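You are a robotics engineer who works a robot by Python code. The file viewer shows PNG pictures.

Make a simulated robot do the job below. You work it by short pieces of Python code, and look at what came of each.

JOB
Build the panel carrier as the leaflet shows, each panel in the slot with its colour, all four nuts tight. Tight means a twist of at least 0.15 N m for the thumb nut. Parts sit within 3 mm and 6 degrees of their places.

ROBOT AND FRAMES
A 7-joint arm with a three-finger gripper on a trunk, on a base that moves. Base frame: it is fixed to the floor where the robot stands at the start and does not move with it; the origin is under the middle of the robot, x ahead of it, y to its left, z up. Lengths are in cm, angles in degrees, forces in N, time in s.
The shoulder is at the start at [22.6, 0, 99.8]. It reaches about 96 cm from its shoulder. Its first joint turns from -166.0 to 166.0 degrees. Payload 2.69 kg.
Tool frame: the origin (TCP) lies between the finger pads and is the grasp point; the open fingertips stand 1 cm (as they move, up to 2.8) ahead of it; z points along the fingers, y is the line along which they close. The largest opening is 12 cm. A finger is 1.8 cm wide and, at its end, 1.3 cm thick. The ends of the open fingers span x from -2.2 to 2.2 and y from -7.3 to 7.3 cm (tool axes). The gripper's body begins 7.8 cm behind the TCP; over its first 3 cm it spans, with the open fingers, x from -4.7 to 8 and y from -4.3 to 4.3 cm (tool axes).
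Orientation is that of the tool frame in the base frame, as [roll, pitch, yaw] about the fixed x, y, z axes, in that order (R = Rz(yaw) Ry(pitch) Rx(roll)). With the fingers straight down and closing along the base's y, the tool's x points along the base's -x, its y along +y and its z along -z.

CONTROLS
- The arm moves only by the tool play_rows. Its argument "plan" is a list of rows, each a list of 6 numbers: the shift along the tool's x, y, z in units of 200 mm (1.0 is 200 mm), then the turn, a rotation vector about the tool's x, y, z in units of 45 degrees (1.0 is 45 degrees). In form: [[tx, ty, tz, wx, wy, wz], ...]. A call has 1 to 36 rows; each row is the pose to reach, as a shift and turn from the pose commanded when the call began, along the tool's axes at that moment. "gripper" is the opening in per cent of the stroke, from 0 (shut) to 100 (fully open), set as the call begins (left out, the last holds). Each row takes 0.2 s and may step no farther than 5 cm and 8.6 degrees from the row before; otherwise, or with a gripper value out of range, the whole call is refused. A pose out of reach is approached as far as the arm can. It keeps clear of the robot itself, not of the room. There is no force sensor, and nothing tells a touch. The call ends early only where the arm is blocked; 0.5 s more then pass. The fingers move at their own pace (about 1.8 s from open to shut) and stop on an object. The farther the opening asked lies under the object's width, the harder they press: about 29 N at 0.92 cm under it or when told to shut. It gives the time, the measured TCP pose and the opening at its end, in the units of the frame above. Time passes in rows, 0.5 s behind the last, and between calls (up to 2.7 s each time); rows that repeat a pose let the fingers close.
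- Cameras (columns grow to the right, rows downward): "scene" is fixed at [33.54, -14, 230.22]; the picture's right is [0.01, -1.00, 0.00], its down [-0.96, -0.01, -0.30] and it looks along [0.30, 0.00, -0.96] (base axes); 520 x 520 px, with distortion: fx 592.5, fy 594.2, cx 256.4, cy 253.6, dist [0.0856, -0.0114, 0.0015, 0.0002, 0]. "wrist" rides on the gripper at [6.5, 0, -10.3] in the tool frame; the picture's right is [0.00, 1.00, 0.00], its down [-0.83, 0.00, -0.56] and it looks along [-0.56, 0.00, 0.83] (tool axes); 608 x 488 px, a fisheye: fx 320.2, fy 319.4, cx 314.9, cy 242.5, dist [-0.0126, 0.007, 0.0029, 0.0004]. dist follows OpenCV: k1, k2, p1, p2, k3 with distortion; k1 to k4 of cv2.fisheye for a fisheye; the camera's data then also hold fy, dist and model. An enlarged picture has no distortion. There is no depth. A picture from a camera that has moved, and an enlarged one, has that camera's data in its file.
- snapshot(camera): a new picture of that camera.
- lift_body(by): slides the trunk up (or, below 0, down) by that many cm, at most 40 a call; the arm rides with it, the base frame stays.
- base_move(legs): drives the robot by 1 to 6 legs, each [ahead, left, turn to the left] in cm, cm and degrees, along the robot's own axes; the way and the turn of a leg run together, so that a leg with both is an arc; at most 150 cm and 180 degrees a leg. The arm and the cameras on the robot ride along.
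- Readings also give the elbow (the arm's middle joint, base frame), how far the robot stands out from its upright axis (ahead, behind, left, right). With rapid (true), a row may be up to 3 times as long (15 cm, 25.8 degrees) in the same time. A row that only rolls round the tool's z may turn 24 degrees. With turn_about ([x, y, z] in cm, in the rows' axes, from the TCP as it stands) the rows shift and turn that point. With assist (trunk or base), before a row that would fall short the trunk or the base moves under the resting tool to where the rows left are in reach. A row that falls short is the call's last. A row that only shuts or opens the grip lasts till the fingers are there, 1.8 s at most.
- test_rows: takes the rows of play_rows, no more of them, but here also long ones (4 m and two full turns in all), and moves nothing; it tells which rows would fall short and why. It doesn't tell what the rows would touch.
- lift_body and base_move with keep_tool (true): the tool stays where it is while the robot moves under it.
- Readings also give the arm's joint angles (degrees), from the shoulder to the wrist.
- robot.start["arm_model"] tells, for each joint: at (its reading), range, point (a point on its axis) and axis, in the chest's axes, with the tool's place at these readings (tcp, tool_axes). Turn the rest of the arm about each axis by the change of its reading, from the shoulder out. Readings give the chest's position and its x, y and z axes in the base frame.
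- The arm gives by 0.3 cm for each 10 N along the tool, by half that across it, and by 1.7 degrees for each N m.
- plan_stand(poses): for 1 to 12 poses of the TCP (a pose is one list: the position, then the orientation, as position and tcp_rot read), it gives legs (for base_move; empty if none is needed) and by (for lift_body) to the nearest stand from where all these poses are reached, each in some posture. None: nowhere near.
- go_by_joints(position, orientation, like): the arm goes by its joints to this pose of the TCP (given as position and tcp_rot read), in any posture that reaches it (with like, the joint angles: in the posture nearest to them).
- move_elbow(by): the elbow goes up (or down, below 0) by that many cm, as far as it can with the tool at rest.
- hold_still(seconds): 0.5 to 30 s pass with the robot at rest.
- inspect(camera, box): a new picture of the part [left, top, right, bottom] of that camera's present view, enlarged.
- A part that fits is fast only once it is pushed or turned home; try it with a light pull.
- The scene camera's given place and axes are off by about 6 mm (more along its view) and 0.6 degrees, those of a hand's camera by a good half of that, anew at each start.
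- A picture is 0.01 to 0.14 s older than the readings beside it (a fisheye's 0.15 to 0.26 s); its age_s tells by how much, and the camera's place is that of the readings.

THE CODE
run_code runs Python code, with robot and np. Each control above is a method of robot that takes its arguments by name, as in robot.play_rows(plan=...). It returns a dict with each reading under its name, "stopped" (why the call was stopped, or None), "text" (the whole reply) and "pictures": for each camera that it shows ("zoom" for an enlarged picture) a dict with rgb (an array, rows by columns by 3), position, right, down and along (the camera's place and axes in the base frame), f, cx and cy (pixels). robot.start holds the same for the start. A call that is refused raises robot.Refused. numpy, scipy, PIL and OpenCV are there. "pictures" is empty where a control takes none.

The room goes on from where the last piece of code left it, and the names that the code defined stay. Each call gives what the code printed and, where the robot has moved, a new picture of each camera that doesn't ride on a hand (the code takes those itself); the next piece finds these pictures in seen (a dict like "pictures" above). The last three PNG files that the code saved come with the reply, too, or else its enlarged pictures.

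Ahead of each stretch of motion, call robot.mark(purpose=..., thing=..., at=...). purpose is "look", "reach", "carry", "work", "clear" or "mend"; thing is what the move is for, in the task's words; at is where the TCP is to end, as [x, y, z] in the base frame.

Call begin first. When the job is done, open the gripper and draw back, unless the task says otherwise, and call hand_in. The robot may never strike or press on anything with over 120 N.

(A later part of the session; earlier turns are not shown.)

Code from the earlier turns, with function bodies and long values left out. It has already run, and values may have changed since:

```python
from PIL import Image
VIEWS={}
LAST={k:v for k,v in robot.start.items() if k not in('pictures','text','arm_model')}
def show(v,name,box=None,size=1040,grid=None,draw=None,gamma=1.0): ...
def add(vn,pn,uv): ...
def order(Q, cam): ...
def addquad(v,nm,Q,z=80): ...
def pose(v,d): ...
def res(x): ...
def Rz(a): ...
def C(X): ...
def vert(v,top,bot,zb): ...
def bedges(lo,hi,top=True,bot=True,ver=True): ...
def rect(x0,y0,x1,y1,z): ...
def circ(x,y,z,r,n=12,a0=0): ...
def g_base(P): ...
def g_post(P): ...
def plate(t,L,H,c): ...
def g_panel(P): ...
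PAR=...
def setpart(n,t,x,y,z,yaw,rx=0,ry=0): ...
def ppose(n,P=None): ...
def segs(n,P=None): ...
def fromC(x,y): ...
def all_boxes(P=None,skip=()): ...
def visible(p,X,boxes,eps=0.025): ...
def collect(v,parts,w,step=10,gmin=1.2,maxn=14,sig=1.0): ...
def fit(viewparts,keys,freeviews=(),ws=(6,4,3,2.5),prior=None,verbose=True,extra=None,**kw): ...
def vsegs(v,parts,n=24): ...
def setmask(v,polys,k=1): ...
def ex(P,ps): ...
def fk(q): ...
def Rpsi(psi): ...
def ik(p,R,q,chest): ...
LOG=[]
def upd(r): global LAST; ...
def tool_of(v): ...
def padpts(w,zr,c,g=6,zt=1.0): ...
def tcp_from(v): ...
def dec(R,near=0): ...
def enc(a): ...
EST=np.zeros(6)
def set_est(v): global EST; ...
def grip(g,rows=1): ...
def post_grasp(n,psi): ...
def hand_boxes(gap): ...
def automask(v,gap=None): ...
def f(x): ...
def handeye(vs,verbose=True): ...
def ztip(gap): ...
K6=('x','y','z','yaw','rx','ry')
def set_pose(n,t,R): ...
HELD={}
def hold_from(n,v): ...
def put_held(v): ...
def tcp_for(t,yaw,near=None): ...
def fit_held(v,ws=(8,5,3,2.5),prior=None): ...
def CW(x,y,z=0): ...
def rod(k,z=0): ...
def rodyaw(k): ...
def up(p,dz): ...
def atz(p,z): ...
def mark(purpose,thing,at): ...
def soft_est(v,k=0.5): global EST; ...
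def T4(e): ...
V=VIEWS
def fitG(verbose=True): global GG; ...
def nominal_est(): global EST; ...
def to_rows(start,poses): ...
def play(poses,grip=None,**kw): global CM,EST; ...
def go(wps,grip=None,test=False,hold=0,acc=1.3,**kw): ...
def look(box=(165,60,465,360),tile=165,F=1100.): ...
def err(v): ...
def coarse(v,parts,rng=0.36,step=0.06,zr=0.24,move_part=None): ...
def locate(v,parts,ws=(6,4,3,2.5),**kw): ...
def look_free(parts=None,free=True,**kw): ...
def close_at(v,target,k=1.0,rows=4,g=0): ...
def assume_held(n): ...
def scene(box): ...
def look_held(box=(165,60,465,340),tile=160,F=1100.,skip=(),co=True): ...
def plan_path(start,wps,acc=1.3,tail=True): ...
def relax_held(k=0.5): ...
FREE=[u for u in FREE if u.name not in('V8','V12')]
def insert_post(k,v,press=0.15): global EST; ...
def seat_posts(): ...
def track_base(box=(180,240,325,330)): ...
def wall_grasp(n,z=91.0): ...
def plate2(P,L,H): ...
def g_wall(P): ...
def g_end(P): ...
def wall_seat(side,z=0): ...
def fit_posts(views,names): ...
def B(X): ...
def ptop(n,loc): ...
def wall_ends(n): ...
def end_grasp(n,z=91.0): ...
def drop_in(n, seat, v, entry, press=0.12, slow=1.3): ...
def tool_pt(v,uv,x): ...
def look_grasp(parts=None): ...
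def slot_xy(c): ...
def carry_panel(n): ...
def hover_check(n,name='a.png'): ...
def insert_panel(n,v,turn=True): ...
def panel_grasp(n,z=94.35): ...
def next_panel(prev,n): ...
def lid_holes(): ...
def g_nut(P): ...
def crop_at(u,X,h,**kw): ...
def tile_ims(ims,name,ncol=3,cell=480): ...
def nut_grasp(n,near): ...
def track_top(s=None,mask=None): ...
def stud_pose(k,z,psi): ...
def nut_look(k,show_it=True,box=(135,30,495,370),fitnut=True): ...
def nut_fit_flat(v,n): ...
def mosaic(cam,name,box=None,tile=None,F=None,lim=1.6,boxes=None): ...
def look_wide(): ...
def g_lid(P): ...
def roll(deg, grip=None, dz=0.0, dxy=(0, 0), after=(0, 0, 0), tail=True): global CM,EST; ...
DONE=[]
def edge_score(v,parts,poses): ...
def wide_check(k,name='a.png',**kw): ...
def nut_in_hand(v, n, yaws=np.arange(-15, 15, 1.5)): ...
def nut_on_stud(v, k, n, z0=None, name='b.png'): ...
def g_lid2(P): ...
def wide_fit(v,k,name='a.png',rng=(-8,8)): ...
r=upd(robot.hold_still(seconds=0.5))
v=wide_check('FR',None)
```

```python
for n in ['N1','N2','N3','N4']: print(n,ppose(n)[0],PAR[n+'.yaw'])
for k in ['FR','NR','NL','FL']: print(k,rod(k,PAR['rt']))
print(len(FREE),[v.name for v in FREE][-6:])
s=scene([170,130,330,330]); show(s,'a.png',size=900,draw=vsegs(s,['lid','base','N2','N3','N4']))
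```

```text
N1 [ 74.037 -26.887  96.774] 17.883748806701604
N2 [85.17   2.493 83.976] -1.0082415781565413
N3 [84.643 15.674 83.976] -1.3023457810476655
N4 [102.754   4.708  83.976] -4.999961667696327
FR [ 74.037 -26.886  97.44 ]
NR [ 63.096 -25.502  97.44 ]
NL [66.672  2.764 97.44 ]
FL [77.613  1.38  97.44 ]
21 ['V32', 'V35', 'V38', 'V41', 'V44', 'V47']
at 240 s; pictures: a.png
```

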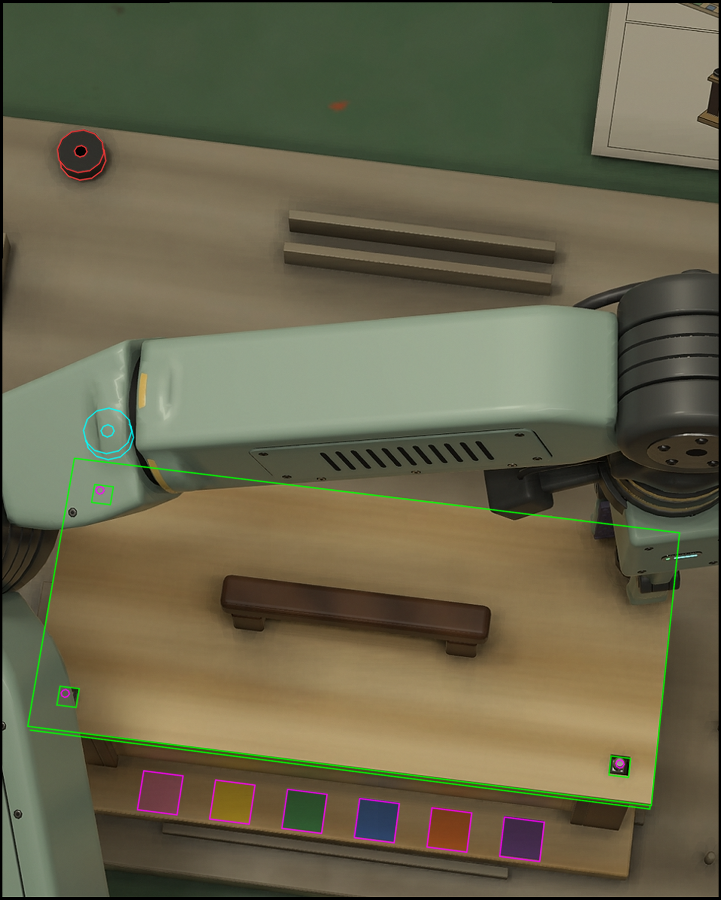

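```python
DONE.append('N1'); PAR['N1.z']=PAR['base.z']+PAR['pH']+PAR['lt']+0.05
mark('clear','thumb nut on the far right post',EST); grip(36)
fitG(False); nominal_est()
n='N3'; g=nut_grasp(n,135); print(g)
a=atz(EST,103.3); a[3]+=18
b=atz(g,102.5); b[3]-=45
c=atz(g,92)
wps=[(a,3.0,3),(b,4.5,8),(c,4.2,1),(g,1.6)]
P=go(wps,test=True); print(np.round(P[:,:4],1))
```

```text
t 240.7 pos [74.1, -26.42, 99.97] rot [-179.8, -0.3, 97.8] gap 4.3 q [-18.4, 107.2, 67.4, 102.7, 66.9, 107.3, 170.8] elbow [71.87, 7.55, 111.34] chest [28.51, -0.06, 99.75]  
nominal-EST [ 0. -0.  0.  0.  0.  0.]
[ 84.643  15.674  87.176 133.698   0.      0.   ]
35 rows every row is in reach
[[ 74.1 -26.8 100.4 -80.7]
 [ 74.1 -26.8 101.1 -76.8]
 [ 74.1 -26.8 102.  -71.4]
 [ 74.1 -26.6 102.9 -65.6]
 [ 74.5 -25.2 103.3 -58.3]
 [ 75.  -22.9 103.2 -50.2]
 [ 75.6 -20.7 103.2 -42.1]
 [ 76.2 -18.4 103.1 -34. ]
 [ 76.7 -16.2 103.1 -25.9]
 [ 77.3 -13.9 103.1 -17.7]
 [ 77.8 -11.6 103.   -9.6]
 [ 78.4  -9.4 103.   -1.5]
 [ 79.   -7.1 102.9   6.6]
 [ 79.5  -4.9 102.9  14.7]
 [ 80.1  -2.6 102.8  22.8]
 [ 80.6  -0.4 102.8  30.9]
 [ 81.2   1.9 102.8  39. ]
 [ 81.8   4.1 102.7  47.2]
 [ 82.3   6.4 102.7  55.3]
 [ 82.9   8.6 102.6  63.4]
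 [ 83.5  10.9 102.6  71.5]
 [ 84.   13.  102.4  79.6]
 [ 84.3  14.5 101.8  87.5]
 [ 84.6  15.4 100.7  95.3]
 [ 84.6  15.7  99.2 103. ]
 [ 84.6  15.7  97.4 110.5]
 [ 84.6  15.7  95.6 118.1]
 [ 84.6  15.7  93.9 125.4]
 [ 84.6  15.7  92.7 130.7]
 [ 84.6  15.7  91.5 133.6]
 [ 84.6  15.7  89.9 133.7]
 [ 84.6  15.7  88.3 133.7]
 [ 84.6  15.7  87.5 133.7]
 [ 84.6  15.7  87.3 133.7]
 [ 84.6  15.7  87.2 133.7]]
at 241 s; pictures: scene
```

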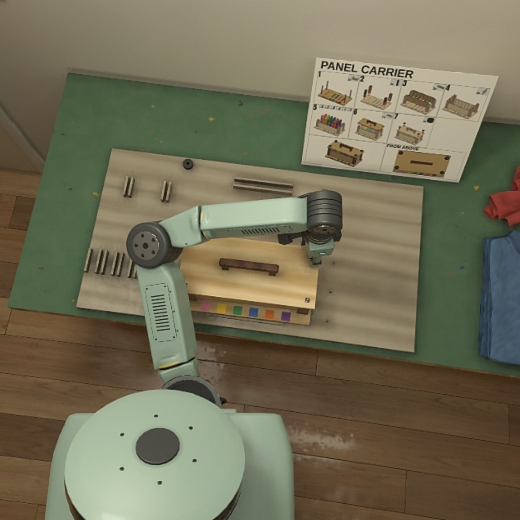

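```python
mark('reach','second thumb nut',g)
go(wps)
v=look_grasp([n]); show(v,'a.png',size=900,draw=vsegs(v,[n]),gamma=0.7)
```

```text
t 248.2 pos [84.62, 15.87, 87.29] rot [-180.0, -0.1, -46.3] gap 4.3 q [-72.8, 106.2, 86.5, 103.8, 73.4, 89.3, 14.7] elbow [51.95, 31.94, 110.24] chest [28.38, -0.02, 99.68]  
rows 35 EST [ 84.643  15.674  87.176 133.698   0.      0.   ] read-EST [-0.023  0.196  0.114] [ 0.002 -0.072 -0.069]
V70/N3:107,0.71

V70 dp [-0.1    0.061 -0.194] dr [-0.053 -0.045  0.005] sd [0.016 0.016 0.015 0.067 0.067 0.069]
actual-EST [-0.092  0.051 -0.202  0.005 -0.053 -0.045]
at 248 s; pictures: scene, a.png
```

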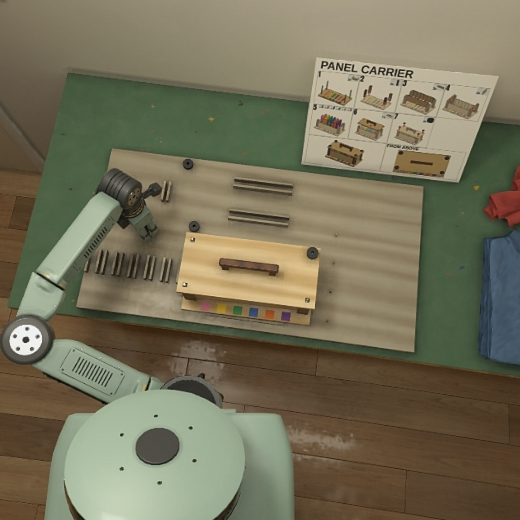

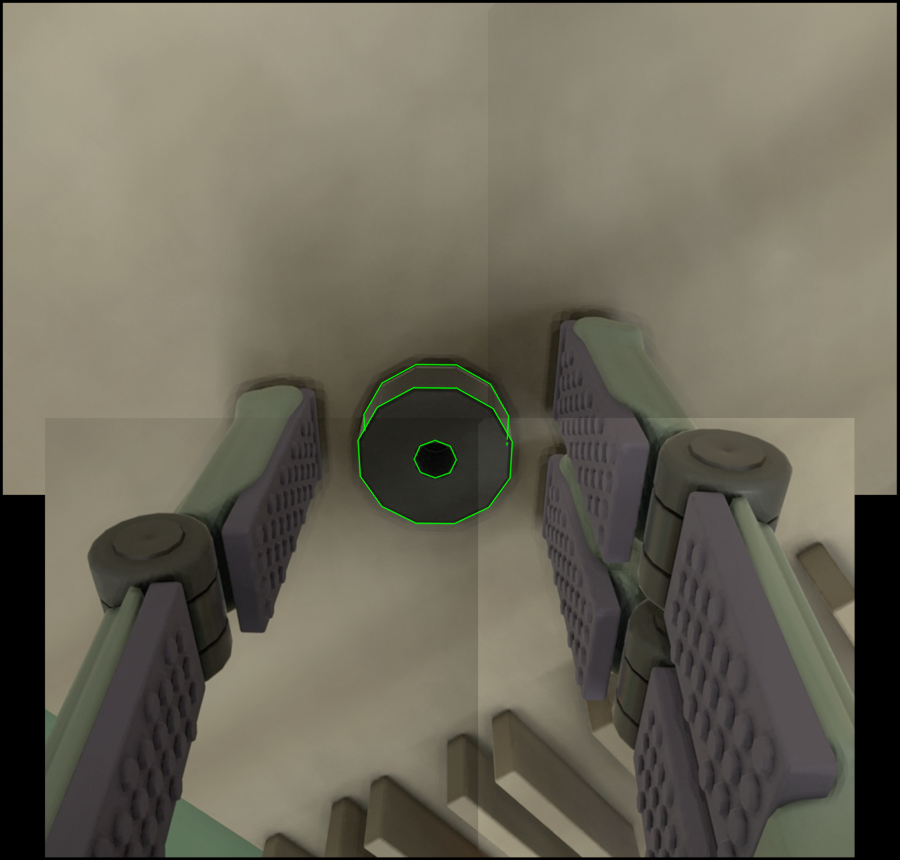

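```python
close_at(v,g,k=0.8)
assume_held(n); print(HELD)
s=scene([170,150,330,330]); track_top(s)
for m in ['N2','N4']:
    old=ppose(m)[0].copy(); fit([(s,[m])],[m+'.x',m+'.y',m+'.yaw'],[],ws=(3,2.5,2),verbose=False); print(m,ppose(m)[0]-old,PAR[m+'.yaw'])
print([PAR['base.'+q] for q in('x','y','z','yaw')])
show(s,'a.png',size=1000,draw=vsegs(s,['lid','base','N1','N2','N4']))
```

```text
actual-EST [-0.092  0.051 -0.202  0.005 -0.053 -0.045]
t 249.0 pos [84.73, 15.89, 87.42] rot [-179.9, -0.1, -46.3] gap 2.71 q [-72.7, 106.3, 86.4, 103.6, 73.3, 89.5, 14.8] elbow [52.24, 31.82, 110.08] chest [28.38, -0.02, 99.68]  
rows 4 EST [ 84.643  15.674  87.176 133.698   0.      0.   ] read-EST [0.087 0.216 0.244] [ 0.002 -0.003 -0.141]
{'n': 'N3', 't': array([0. , 0. , 3.2]), 'R': array([[ 0.707, -0.707,  0.   ],
       [-0.707, -0.707,  0.   ],
       [ 0.   ,  0.   , -1.   ]])}
S18/base:144,0.07 S18/lid:332,0.13
base.x=70.405(+0.050,s0.004) base.y=-12.029(+0.032,s0.004) base.yaw=-7.075(+0.135,s0.023) lid.x=70.423(+0.048,s0.002) lid.y=-12.089(+0.023,s0.003) lid.yaw=-187.041(+0.141,s0.011)
lid in base [ 0.026 -0.057 10.401] 0.03445899789891271
N2 [ 0.014 -0.012  0.   ] -1.008395722258048
N4 [0.044 0.006 0.   ] -4.999951060117818
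[np.float64(70.40451660761413), np.float64(-12.028766651551583), 85.39, np.float64(-7.075004955034206)]
at 249 s; pictures: scene, a.png
```

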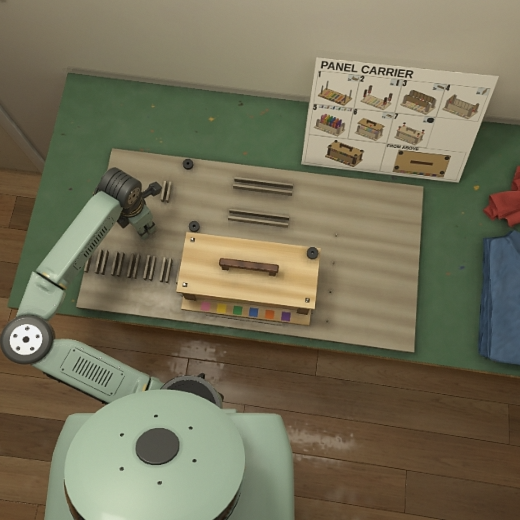

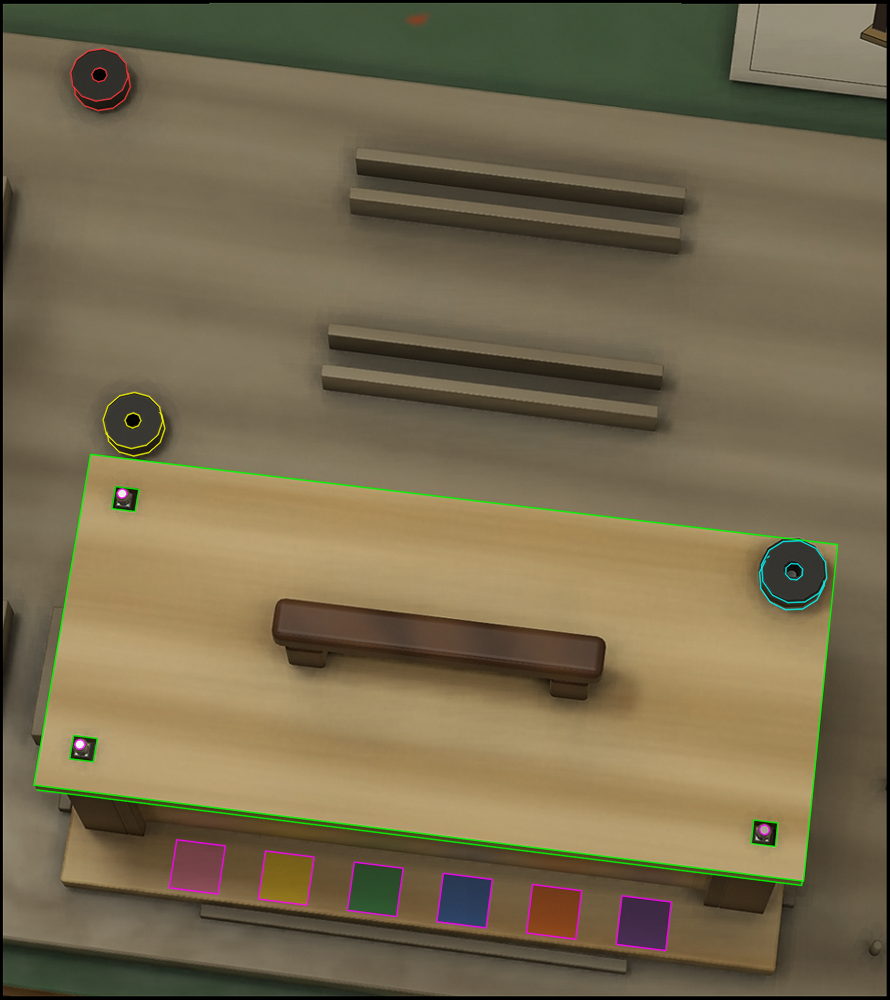

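```python
PAR['N1.x'],PAR['N1.y']=rod('FR')[:2]
HELD['t']=np.array([-0.04,-0.055,3.17]); fitG(False); nominal_est()
k='NL'; tg=stud_pose(k,PAR['rt']+0.5,262); print(tg)
a=atz(EST,93); a[3]+=14
b=EST+0.55*(tg-EST); b[2]=102.8; b[3]=EST[3]+78
c=atz(tg,102.6); c[3]-=4
wps=[(a,3.5,4),(b,4.4,4),(c,4.0,1.2),(tg,1.0)]
P=go(wps,test=True); print(np.round(P[:,:4],1))
mark('carry','second thumb nut to the near left post',tg)
go(wps)
v=nut_look(k,fitnut=False); nut_fit_flat(v,n); print('nut - stud tip',ppose(n)[0]-rod(k,PAR['rt']))
show(v,'a.png',size=1100,draw=vsegs(v,['lid','base',n]),gamma=0.7)
```

```text
nominal-EST [ 0.074 -0.041  0.202 -0.004  0.042  0.036]
[ 66.747   2.82  101.11  262.      0.      0.   ]
22 rows every row is in reach
[[ 84.7  15.6  88.  135.3]
 [ 84.7  15.6  89.6 139.2]
 [ 84.6  15.5  91.8 145.3]
 [ 83.9  15.1  93.7 152.6]
 [ 82.8  14.2  94.9 160.4]
 [ 81.5  13.4  96.2 168.3]
 [ 80.3  12.5  97.4 176.2]
 [ 79.1  11.6  98.6 184.1]
 [ 77.9  10.7  99.8 192. ]
 [ 76.6   9.9 101.  200. ]
 [ 75.4   9.  102.1 207.8]
 [ 74.2   8.1 102.7 215.4]
 [ 72.9   7.2 102.8 222.6]
 [ 71.7   6.3 102.7 229.8]
 [ 70.4   5.4 102.7 237. ]
 [ 69.2   4.5 102.7 244.2]
 [ 67.9   3.7 102.6 251.3]
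 [ 67.    3.  102.6 256.8]
 [ 66.7   2.8 101.9 260. ]
 [ 66.7   2.8 101.4 261.3]
 [ 66.7   2.8 101.2 261.8]
 [ 66.7   2.8 101.1 262. ]]
t 253.6 pos [66.96, 3.13, 101.17] rot [-179.9, -0.1, 81.8] gap 2.71 q [-81.4, 113.2, 53.9, 128.0, 49.1, 100.7, -140.1] elbow [46.25, 31.54, 115.5] chest [28.49, -0.11, 99.62]  
rows 22 EST [ 66.747   2.82  101.11  262.      0.      0.   ] read-EST [0.213 0.31  0.06 ] [-0.2    0.113  0.085]
V71/base:4,0.36 V71/lid:266,0.11 V71/N2:53,0.50

V71 dp [ 0.107 -0.029  0.07 ] dr [ 0.072 -0.035 -0.25 ] sd [0.008 0.006 0.006 0.024 0.02  0.011]
actual-EST [ 0.086 -0.011  0.062 -0.25   0.072 -0.035]
nut - stud tip [ 0.088 -0.007  0.562] tilt 0.07160353654315788 -0.034702055054265914
V71/N3:80,0.32
N3.x=66.829(+0.054,s0.003) N3.y=2.682(-0.099,s0.006) N3.z=97.766(-0.236,s0.013) N3.yaw=126.337(-0.413,s0.457)
in-hand change [-0.09   0.068  0.236] [0.    0.    0.413]
in hand [-0.13   0.013  3.406] [-135.413    0.       0.   ]
nut - stud tip [ 0.142 -0.106  0.325]
at 254 s; pictures: scene, a.png
```

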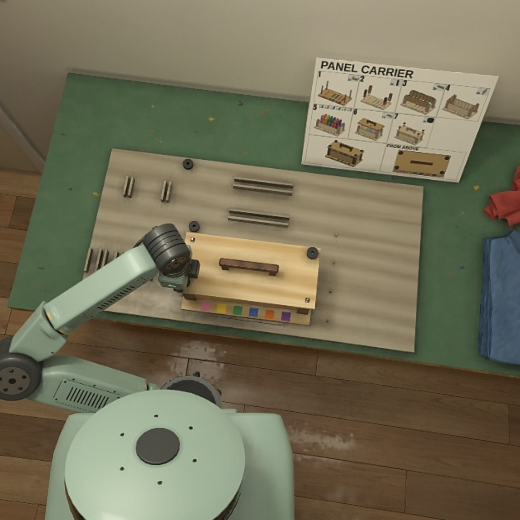

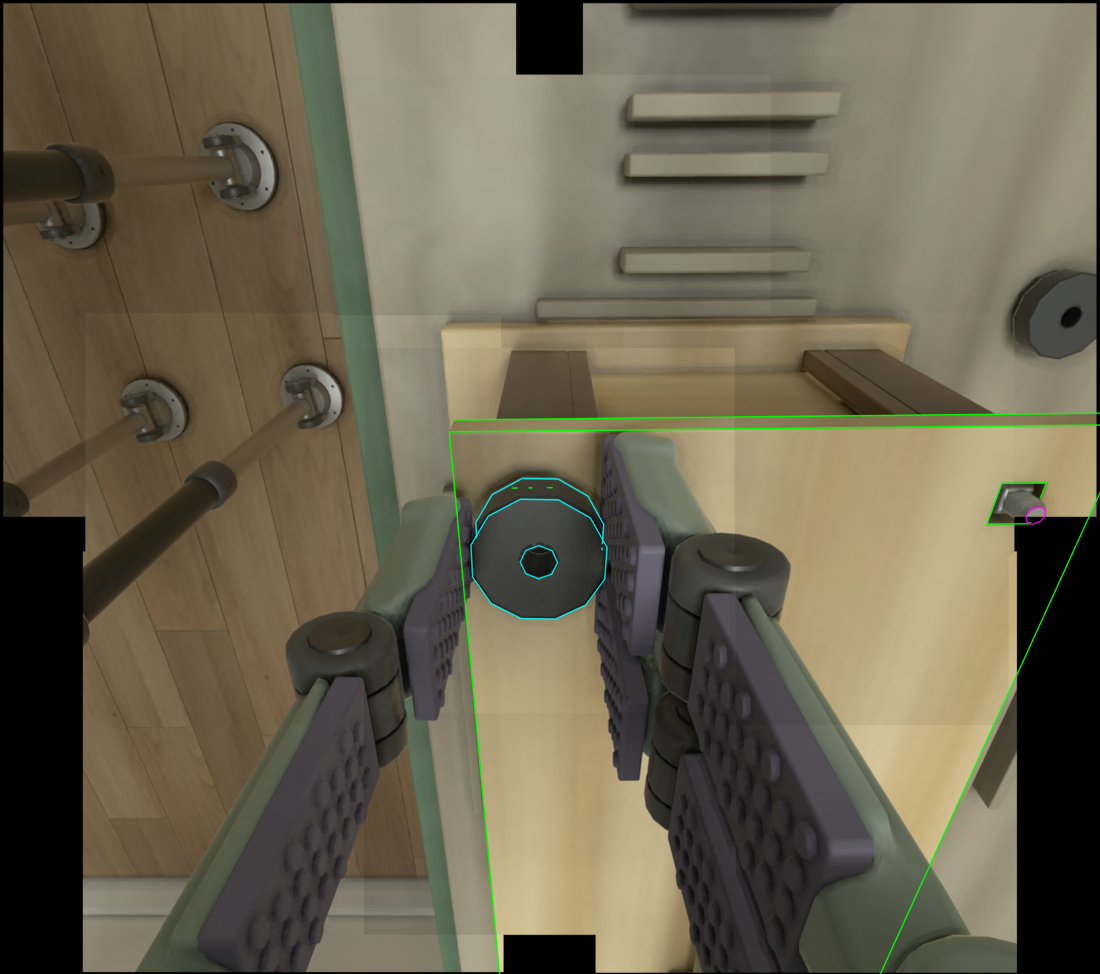

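```python
vv=V if isinstance(V,dict) else VIEWS
L=[x for x in (vv.values() if isinstance(vv,dict) else vv) if hasattr(x,'est')]
for x in L[-18:-13]: print(x.name,np.round(x.est[:4],2),x.gap,x.f)
def nutcrop(x,NT,size=600,draw=True):
    s=x.f/1100.; p,R=tcp_from(x); sv={q:PAR['N3.'+q] for q in K6}
    set_pose('N3',p+R@np.array(NT),R@HELD['R']); 
    im=show(x,None,[x.cx-150*s,x.cy-260*s,x.cx+120*s,x.cy+10*s],size=size,gamma=0.5,draw=[segs('N3')] if draw else None)
    for q in K6: PAR['N3.'+q]=sv[q]
    return im[:size-2,:size-2]
c1=[x for x in L if abs(x.gap-2.73)<0.011 and abs(x.est[3]-249)<1][-1]; print(c1.name)
Image.fromarray(np.vstack([np.hstack([nutcrop(c1,(-0.045,-0.055,3.15)),nutcrop(v,(-0.045,-0.055,3.15))]),np.hstack([nutcrop(c1,(0,0,3),draw=False),nutcrop(v,(0,0,3),draw=False)])])).save('a.png')
```

```text
V54 [ 70.3  -12.16 100.78  82.8 ] 1.76 1100.0
V55 [ 83.24 -15.23  87.18 166.68] 4.33 1100.0
V56 [ 74.04 -26.89 101.14 249.  ] 2.73 1100.0
V57 [ 74.05 -26.84 100.14 249.  ] 2.68 1100.0
V58 [ 74.05 -26.84 100.14 249.  ] 2.68 1200.0
V56
at 254 s; pictures: a.png
```

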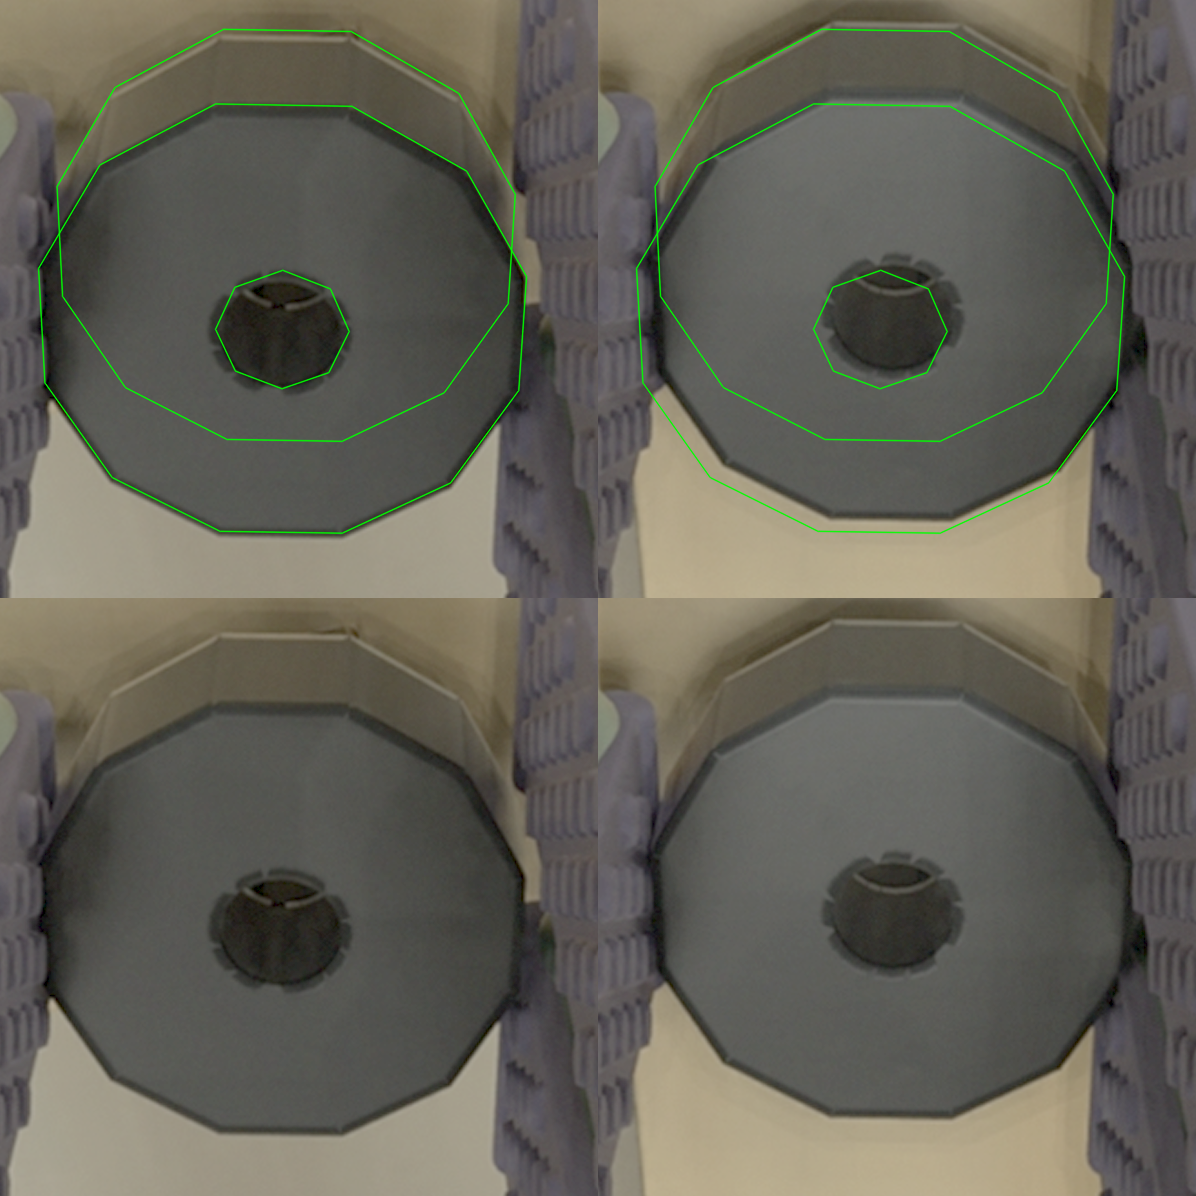

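```python
for x in L[-16:]:
    p,R=tcp_from(x); print(x.name,np.round(x.est[:4],2),x.gap,'h',getattr(x,'h',None),'act-est',np.round(p-x.est[:3],3))
HELD['t']=np.array([-0.04,0.008,3.28])
w=wide_check(k,'a.png'); put_held(w); print('nut - stud tip',ppose(n)[0]-rod(k,PAR['rt']))
Image.fromarray(np.hstack([nutcrop(V['V57'],(-0.065,-0.065,3.14)),nutcrop(V['V59'],(-0.065,-0.065,3.14))])).save('b.png')
```

```text
V56 [ 74.04 -26.89 101.14 249.  ] 2.73 h None act-est [ 0.03  -0.058  0.067]
V57 [ 74.05 -26.84 100.14 249.  ] 2.68 h None act-est [-0.017 -0.025  0.074]
V58 [ 74.05 -26.84 100.14 249.  ] 2.68 h None act-est [-0.015 -0.017  0.081]
V59 [ 74.05 -26.84 100.06 -69.  ] 2.63 h None act-est [ 0.042 -0.028  0.147]
V60 [ 74.05 -26.84 100.06 225.7 ] 3.63 h 3.1834845558354714 act-est [ 0.107 -0.105 -0.119]
V61 [ 74.05 -26.84 100.06 -74.3 ] 2.64 h None act-est [-0.038 -0.026 -0.111]
V62 [ 74.05 -26.84 100.06 225.7 ] 3.54 h 3.2216770789569806 act-est [-0.01  -0.115 -0.153]
V63 [ 74.05 -26.84 100.06 225.7 ] 3.57 h 3.2566288438114923 act-est [-0.04  -0.067 -0.121]
V64 [ 74.05 -26.84 100.06 225.7 ] 3.55 h 3.1631159516967045 act-est [-0.013 -0.073 -0.208]
V65 [ 74.05 -26.84 100.06 -74.3 ] 2.64 h 3.2996782139945338 act-est [-0.02  -0.098 -0.079]
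V66 [ 74.05 -26.84 100.06 -74.3 ] 2.64 h 3.29986501037383 act-est [-0.021 -0.098 -0.077]
V67 [ 74.05 -26.84 100.06 -74.3 ] 2.64 h 3.3035441003005643 act-est [-0.025 -0.05  -0.074]
V68 [ 74.05 -26.84 100.06 -82.3 ] 2.64 h 3.2983722539318534 act-est [-0.036  0.016 -0.074]
V69 [ 74.05 -26.84 100.06 -82.3 ] 2.64 h 3.3058239457900185 act-est [-0.019  0.005 -0.069]
V70 [ 84.64  15.67  87.18 133.7 ] 4.3 h None act-est [-0.092  0.051 -0.202]
V71 [ 66.75   2.82 101.11 262.  ] 2.71 h None act-est [ 0.086 -0.011  0.062]
coarse [0.08 0.   0.08] 3.57 at0 2.74 142
pts 261 actual-EST [ 0.093 -0.007  0.069 -0.26   0.011  0.013] TCP - stud axis [0.152 0.026] TCP above lid 4.507
nut - stud tip [ 0.154 -0.015  0.459]
at 254 s; pictures: a.png, b.png
```

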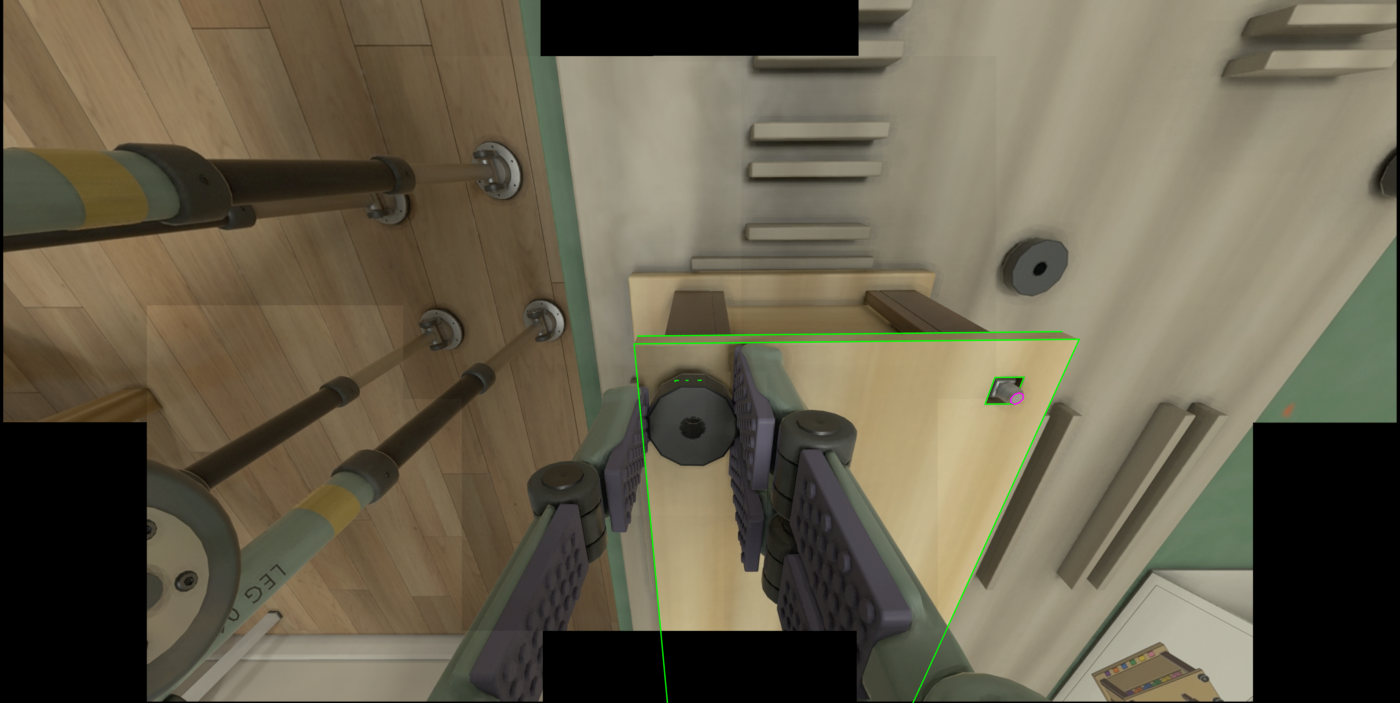

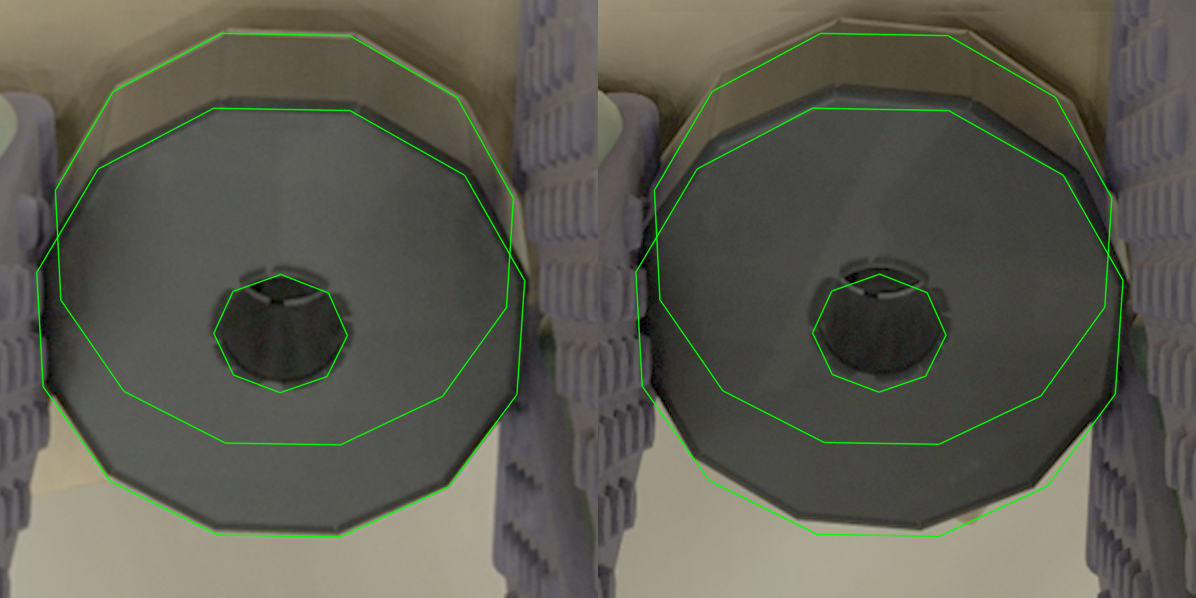

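```python
d=ppose(n)[0]-rod(k,PAR['rt'])
t2=EST.copy(); t2[:2]-=d[:2]*0.9; t2[2]=100.28
mark('carry','second thumb nut onto the near left post',t2)
go([(atz(t2,100.95),0.4,0.1),(t2,0.3)])
print(LAST["joints allow a turn about the tool's z of"])
w=wide_check(k,None); put_held(w); print('nut - stud tip',ppose(n)[0]-rod(k,PAR['rt']))
Image.fromarray(np.hstack([nutcrop(v,HELD['t']),nutcrop(w,HELD['t'])])).save('b.png')
```

```text
t 254.6 pos [66.52, 3.11, 100.44] rot [180.0, -0.1, 81.7] gap 2.71 q [-81.8, 112.7, 54.3, 129.0, 49.6, 100.2, -140.2] elbow [46.15, 31.28, 115.54] chest [28.46, -0.1, 99.64]  
rows 4 EST [ 66.608   2.833 100.28  262.      0.      0.   ] read-EST [-0.088  0.277  0.16 ] [-0.3    0.099 -0.014]
[320.0, 0.0]
coarse [0.08 0.04 0.16] 3.51 at0 2.61 140
pts 257 actual-EST [ 0.071  0.016  0.176 -0.259  0.209 -0.056] TCP - stud axis [-0.005  0.07 ] TCP above lid 3.783
nut - stud tip [-0.002  0.033 -0.265]
at 255 s; pictures: scene, b.png
```

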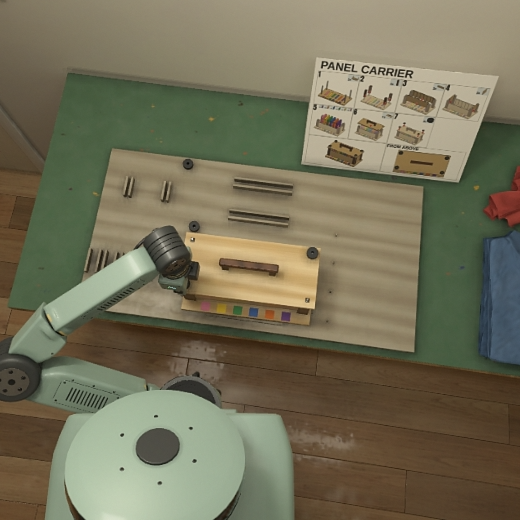

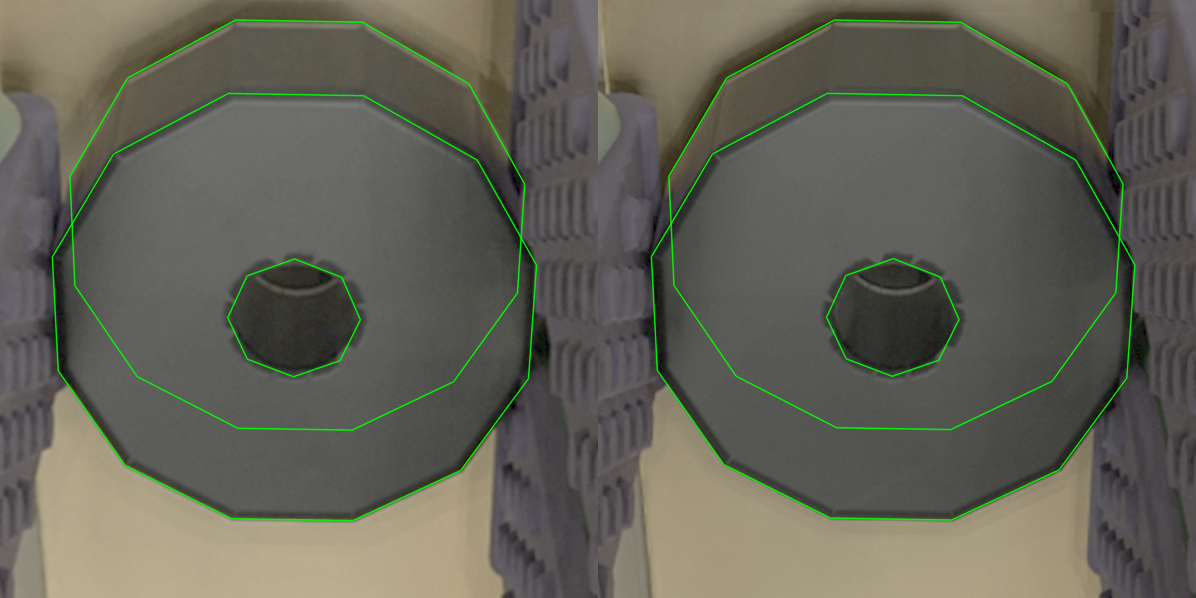

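```python
mark('work','thumb nut on the near left post',atz(EST,100.06))
r=roll(310,dz=-0.22)
w=wide_check(k,'a.png'); nut_on_stud(w,k,n)
```

```text
t 258.3 pos [66.62, 3.04, 100.27] rot [-179.8, -0.3, 132.0] gap 2.66 q [-73.7, 102.8, 51.3, 129.3, 53.6, 109.6, 161.3] elbow [50.91, 32.34, 109.73] chest [28.48, -0.01, 99.86]  
  EST [ 66.608   2.833 100.06  -48.      0.      0.   ] read-EST [0.012 0.207 0.21 ] [0.001 0.089 0.349] [10.0, -40.0]
coarse [ 0.04 -0.08  0.24] 3.49 at0 1.33 177
pts 379 actual-EST [ 0.044 -0.036  0.265  1.323 -0.105  0.132] TCP - stud axis [-0.04   0.005] TCP above lid 3.652
nut above lid 0.343 (first 0.380) yaw mod 30 28.5 off the flats for the commanded hand 1.5 TCP over nut foot 3.27
at 258 s; pictures: scene, a.png, b.png
```

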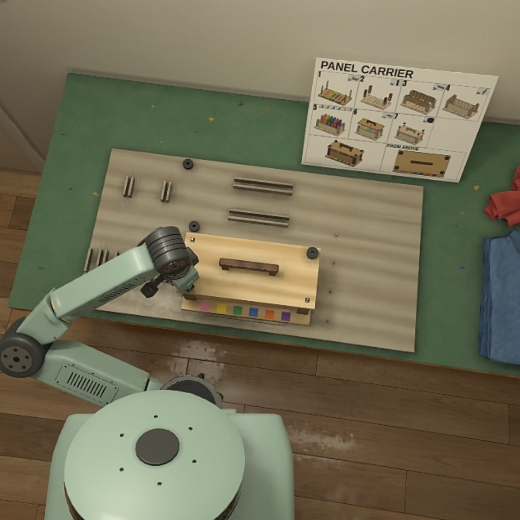

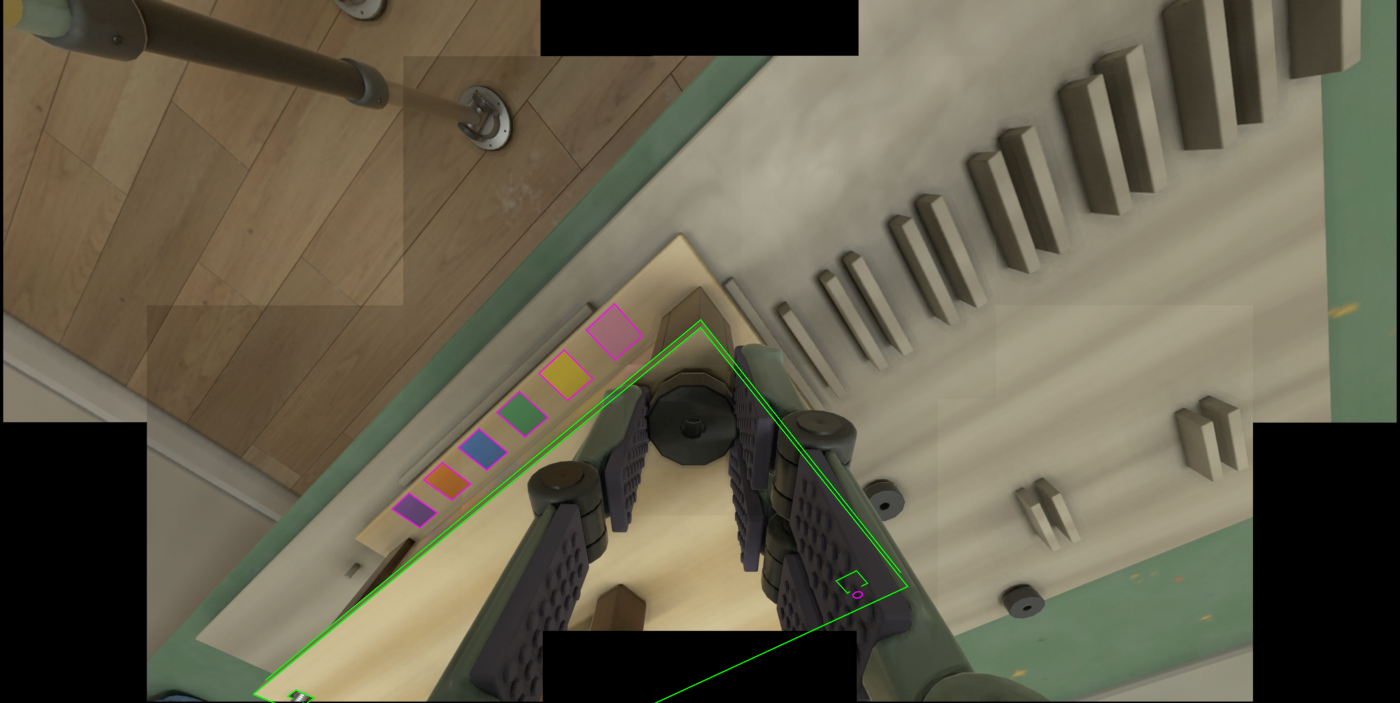

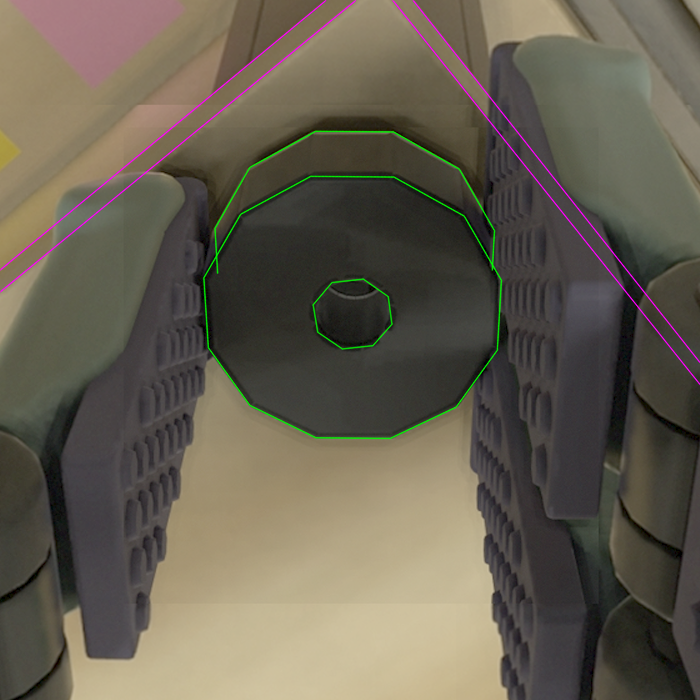

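```python
def roll_rows(deg):
    n_=int(np.ceil((abs(deg)-20)/23.6)); steps=[11]+[(abs(deg)-20)/n_]*n_+[9]
    return [[0.,0.,0.,0.,0.,float(a/45)] for a in np.cumsum(steps)*np.sign(deg)]
print(robot.test_rows(plan=roll_rows(-300))['text'])
print(r['text'])
for L_ in LOG[-22:]: print(L_['time'],L_['joint angles'],L_["joints allow a turn about the tool's z of"])
print(robot.start['arm_model'])
```

```text
every row is in reach
time: 258.3
position: [66.62, 3.04, 100.27]
tcp_rot: [-179.8, -0.3, 132.0]
finger_gap: 2.66
joint angles: [-73.7, 102.8, 51.3, 129.3, 53.6, 109.6, 161.3]
elbow: [50.91, 32.34, 109.73]
joints allow a turn about the tool's z of: [10.0, -40.0]
trunk travel left (down, up): [-57.5, 3.8]
robot x, y, heading: [16.16, 0.07, -0.0]
stands out: [55.6, 30.6, 38.9, 30.6]
chest position: [28.48, -0.01, 99.86]
chest axes: [[1.0, -0.0019, 0.0008], [0.0019, 1.0, 0.0], [-0.0008, 0.0, 1.0]]
196.7 [-37.3, 108.4, 87.2, 107.5, 71.8, 87.3, -56.8] [230.0, -120.0]
197.6 [-37.2, 108.4, 87.1, 107.1, 71.5, 87.5, -56.6] [230.0, -120.0]
201.6 [-22.6, 119.0, 74.1, 102.1, 58.1, 97.3, -154.8] [330.0, -20.0]
202.7 [-22.8, 118.4, 74.8, 102.9, 58.6, 96.6, -154.9] [330.0, -20.0]
206.3 [-17.5, 105.4, 65.9, 102.9, 68.4, 109.1, 156.6] [10.0, -330.0]
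210.0 [-21.6, 114.8, 72.7, 103.2, 61.6, 99.6, -133.8] [310.0, -40.0]
214.0 [-17.4, 104.6, 65.5, 103.2, 68.9, 109.6, 161.4] [10.0, -340.0]
217.8 [-21.9, 115.6, 73.3, 103.2, 60.9, 98.7, -133.3] [310.0, -40.0]
222.1 [-17.9, 105.6, 66.3, 103.1, 68.1, 108.5, 162.1] [10.0, -340.0]
226.4 [-22.1, 116.2, 73.6, 103.3, 60.5, 98.3, -133.0] [310.0, -40.0]
230.2 [-18.1, 105.6, 66.6, 103.3, 68.2, 108.0, 162.2] [10.0, -340.0]
233.9 [-21.7, 115.1, 72.8, 103.1, 61.3, 99.4, -133.7] [310.0, -40.0]
237.8 [-17.5, 104.7, 65.7, 103.1, 68.7, 109.3, 161.8] [10.0, -340.0]
Traceback (most recent call last):
  File "code115", line 6, in <module>
    for L_ in LOG[-22:]: print(L_['time'],L_['joint angles'],L_["joints allow a turn about the tool's z of"])
                                                             ~~^^^^^^^^^^^^^^^^^^^^^^^^^^^^^^^^^^^^^^^^^^^^^
KeyError: "joints allow a turn about the tool's z of"
at 258 s; pictures: scene
```

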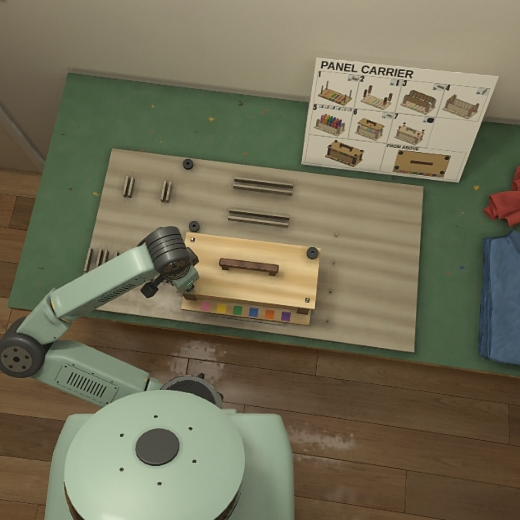

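```python
r=roll(-300,grip=30)
w=wide_check(k,None); h0=nut_on_stud(w,k,n,name='a.png')
r=roll(300,grip=17)
w=wide_check(k,None); h1=nut_on_stud(w,k,n,name='b.png')
```

```text
t 262.0 pos [66.81, 3.08, 99.89] rot [-179.9, 0.1, 72.3] gap 3.64 q [-82.0, 112.4, 55.1, 129.8, 50.1, 99.3, -130.8] elbow [46.25, 31.58, 115.14] chest [28.48, -0.07, 99.81]  
  EST [ 66.608   2.833 100.06  252.      0.      0.   ] read-EST [ 0.202  0.247 -0.17 ] [ 0.3   -0.065  0.126] [310.0, 0.0]
coarse [ 0.04 -0.04 -0.08] 3.47 at0 3.3 168
pts 310 actual-EST [ 0.058 -0.014 -0.062 -1.166 -0.048  0.024] TCP - stud axis [-0.022  0.029] TCP above lid 3.326
nut above lid 0.390 (first 0.388) yaw mod 30 28.2 off the flats for the commanded hand 1.2 TCP over nut foot 2.94
t 265.8 pos [66.62, 3.05, 99.94] rot [-180.0, -0.1, 131.7] gap 2.63 q [-73.4, 101.7, 51.3, 129.8, 54.2, 109.9, 161.2] elbow [51.01, 32.56, 109.34] chest [28.51, -0.05, 99.78]  
  EST [ 66.608   2.833 100.06  -48.      0.      0.   ] read-EST [ 0.012  0.217 -0.12 ] [-0.3    0.075  0.067] [10.0, -50.0]
coarse [ 0.04  0.   -0.16] 3.18 at0 2.82 233
pts 463 actual-EST [ 0.097 -0.02  -0.175  5.024  0.042  0.437] TCP - stud axis [0.    0.027] TCP above lid 3.213
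nut above lid 0.271 (first 0.287) yaw mod 30 3.1 off the flats for the commanded hand 6.1 TCP over nut foot 2.91
at 266 s; pictures: scene, a.png, b.png
```

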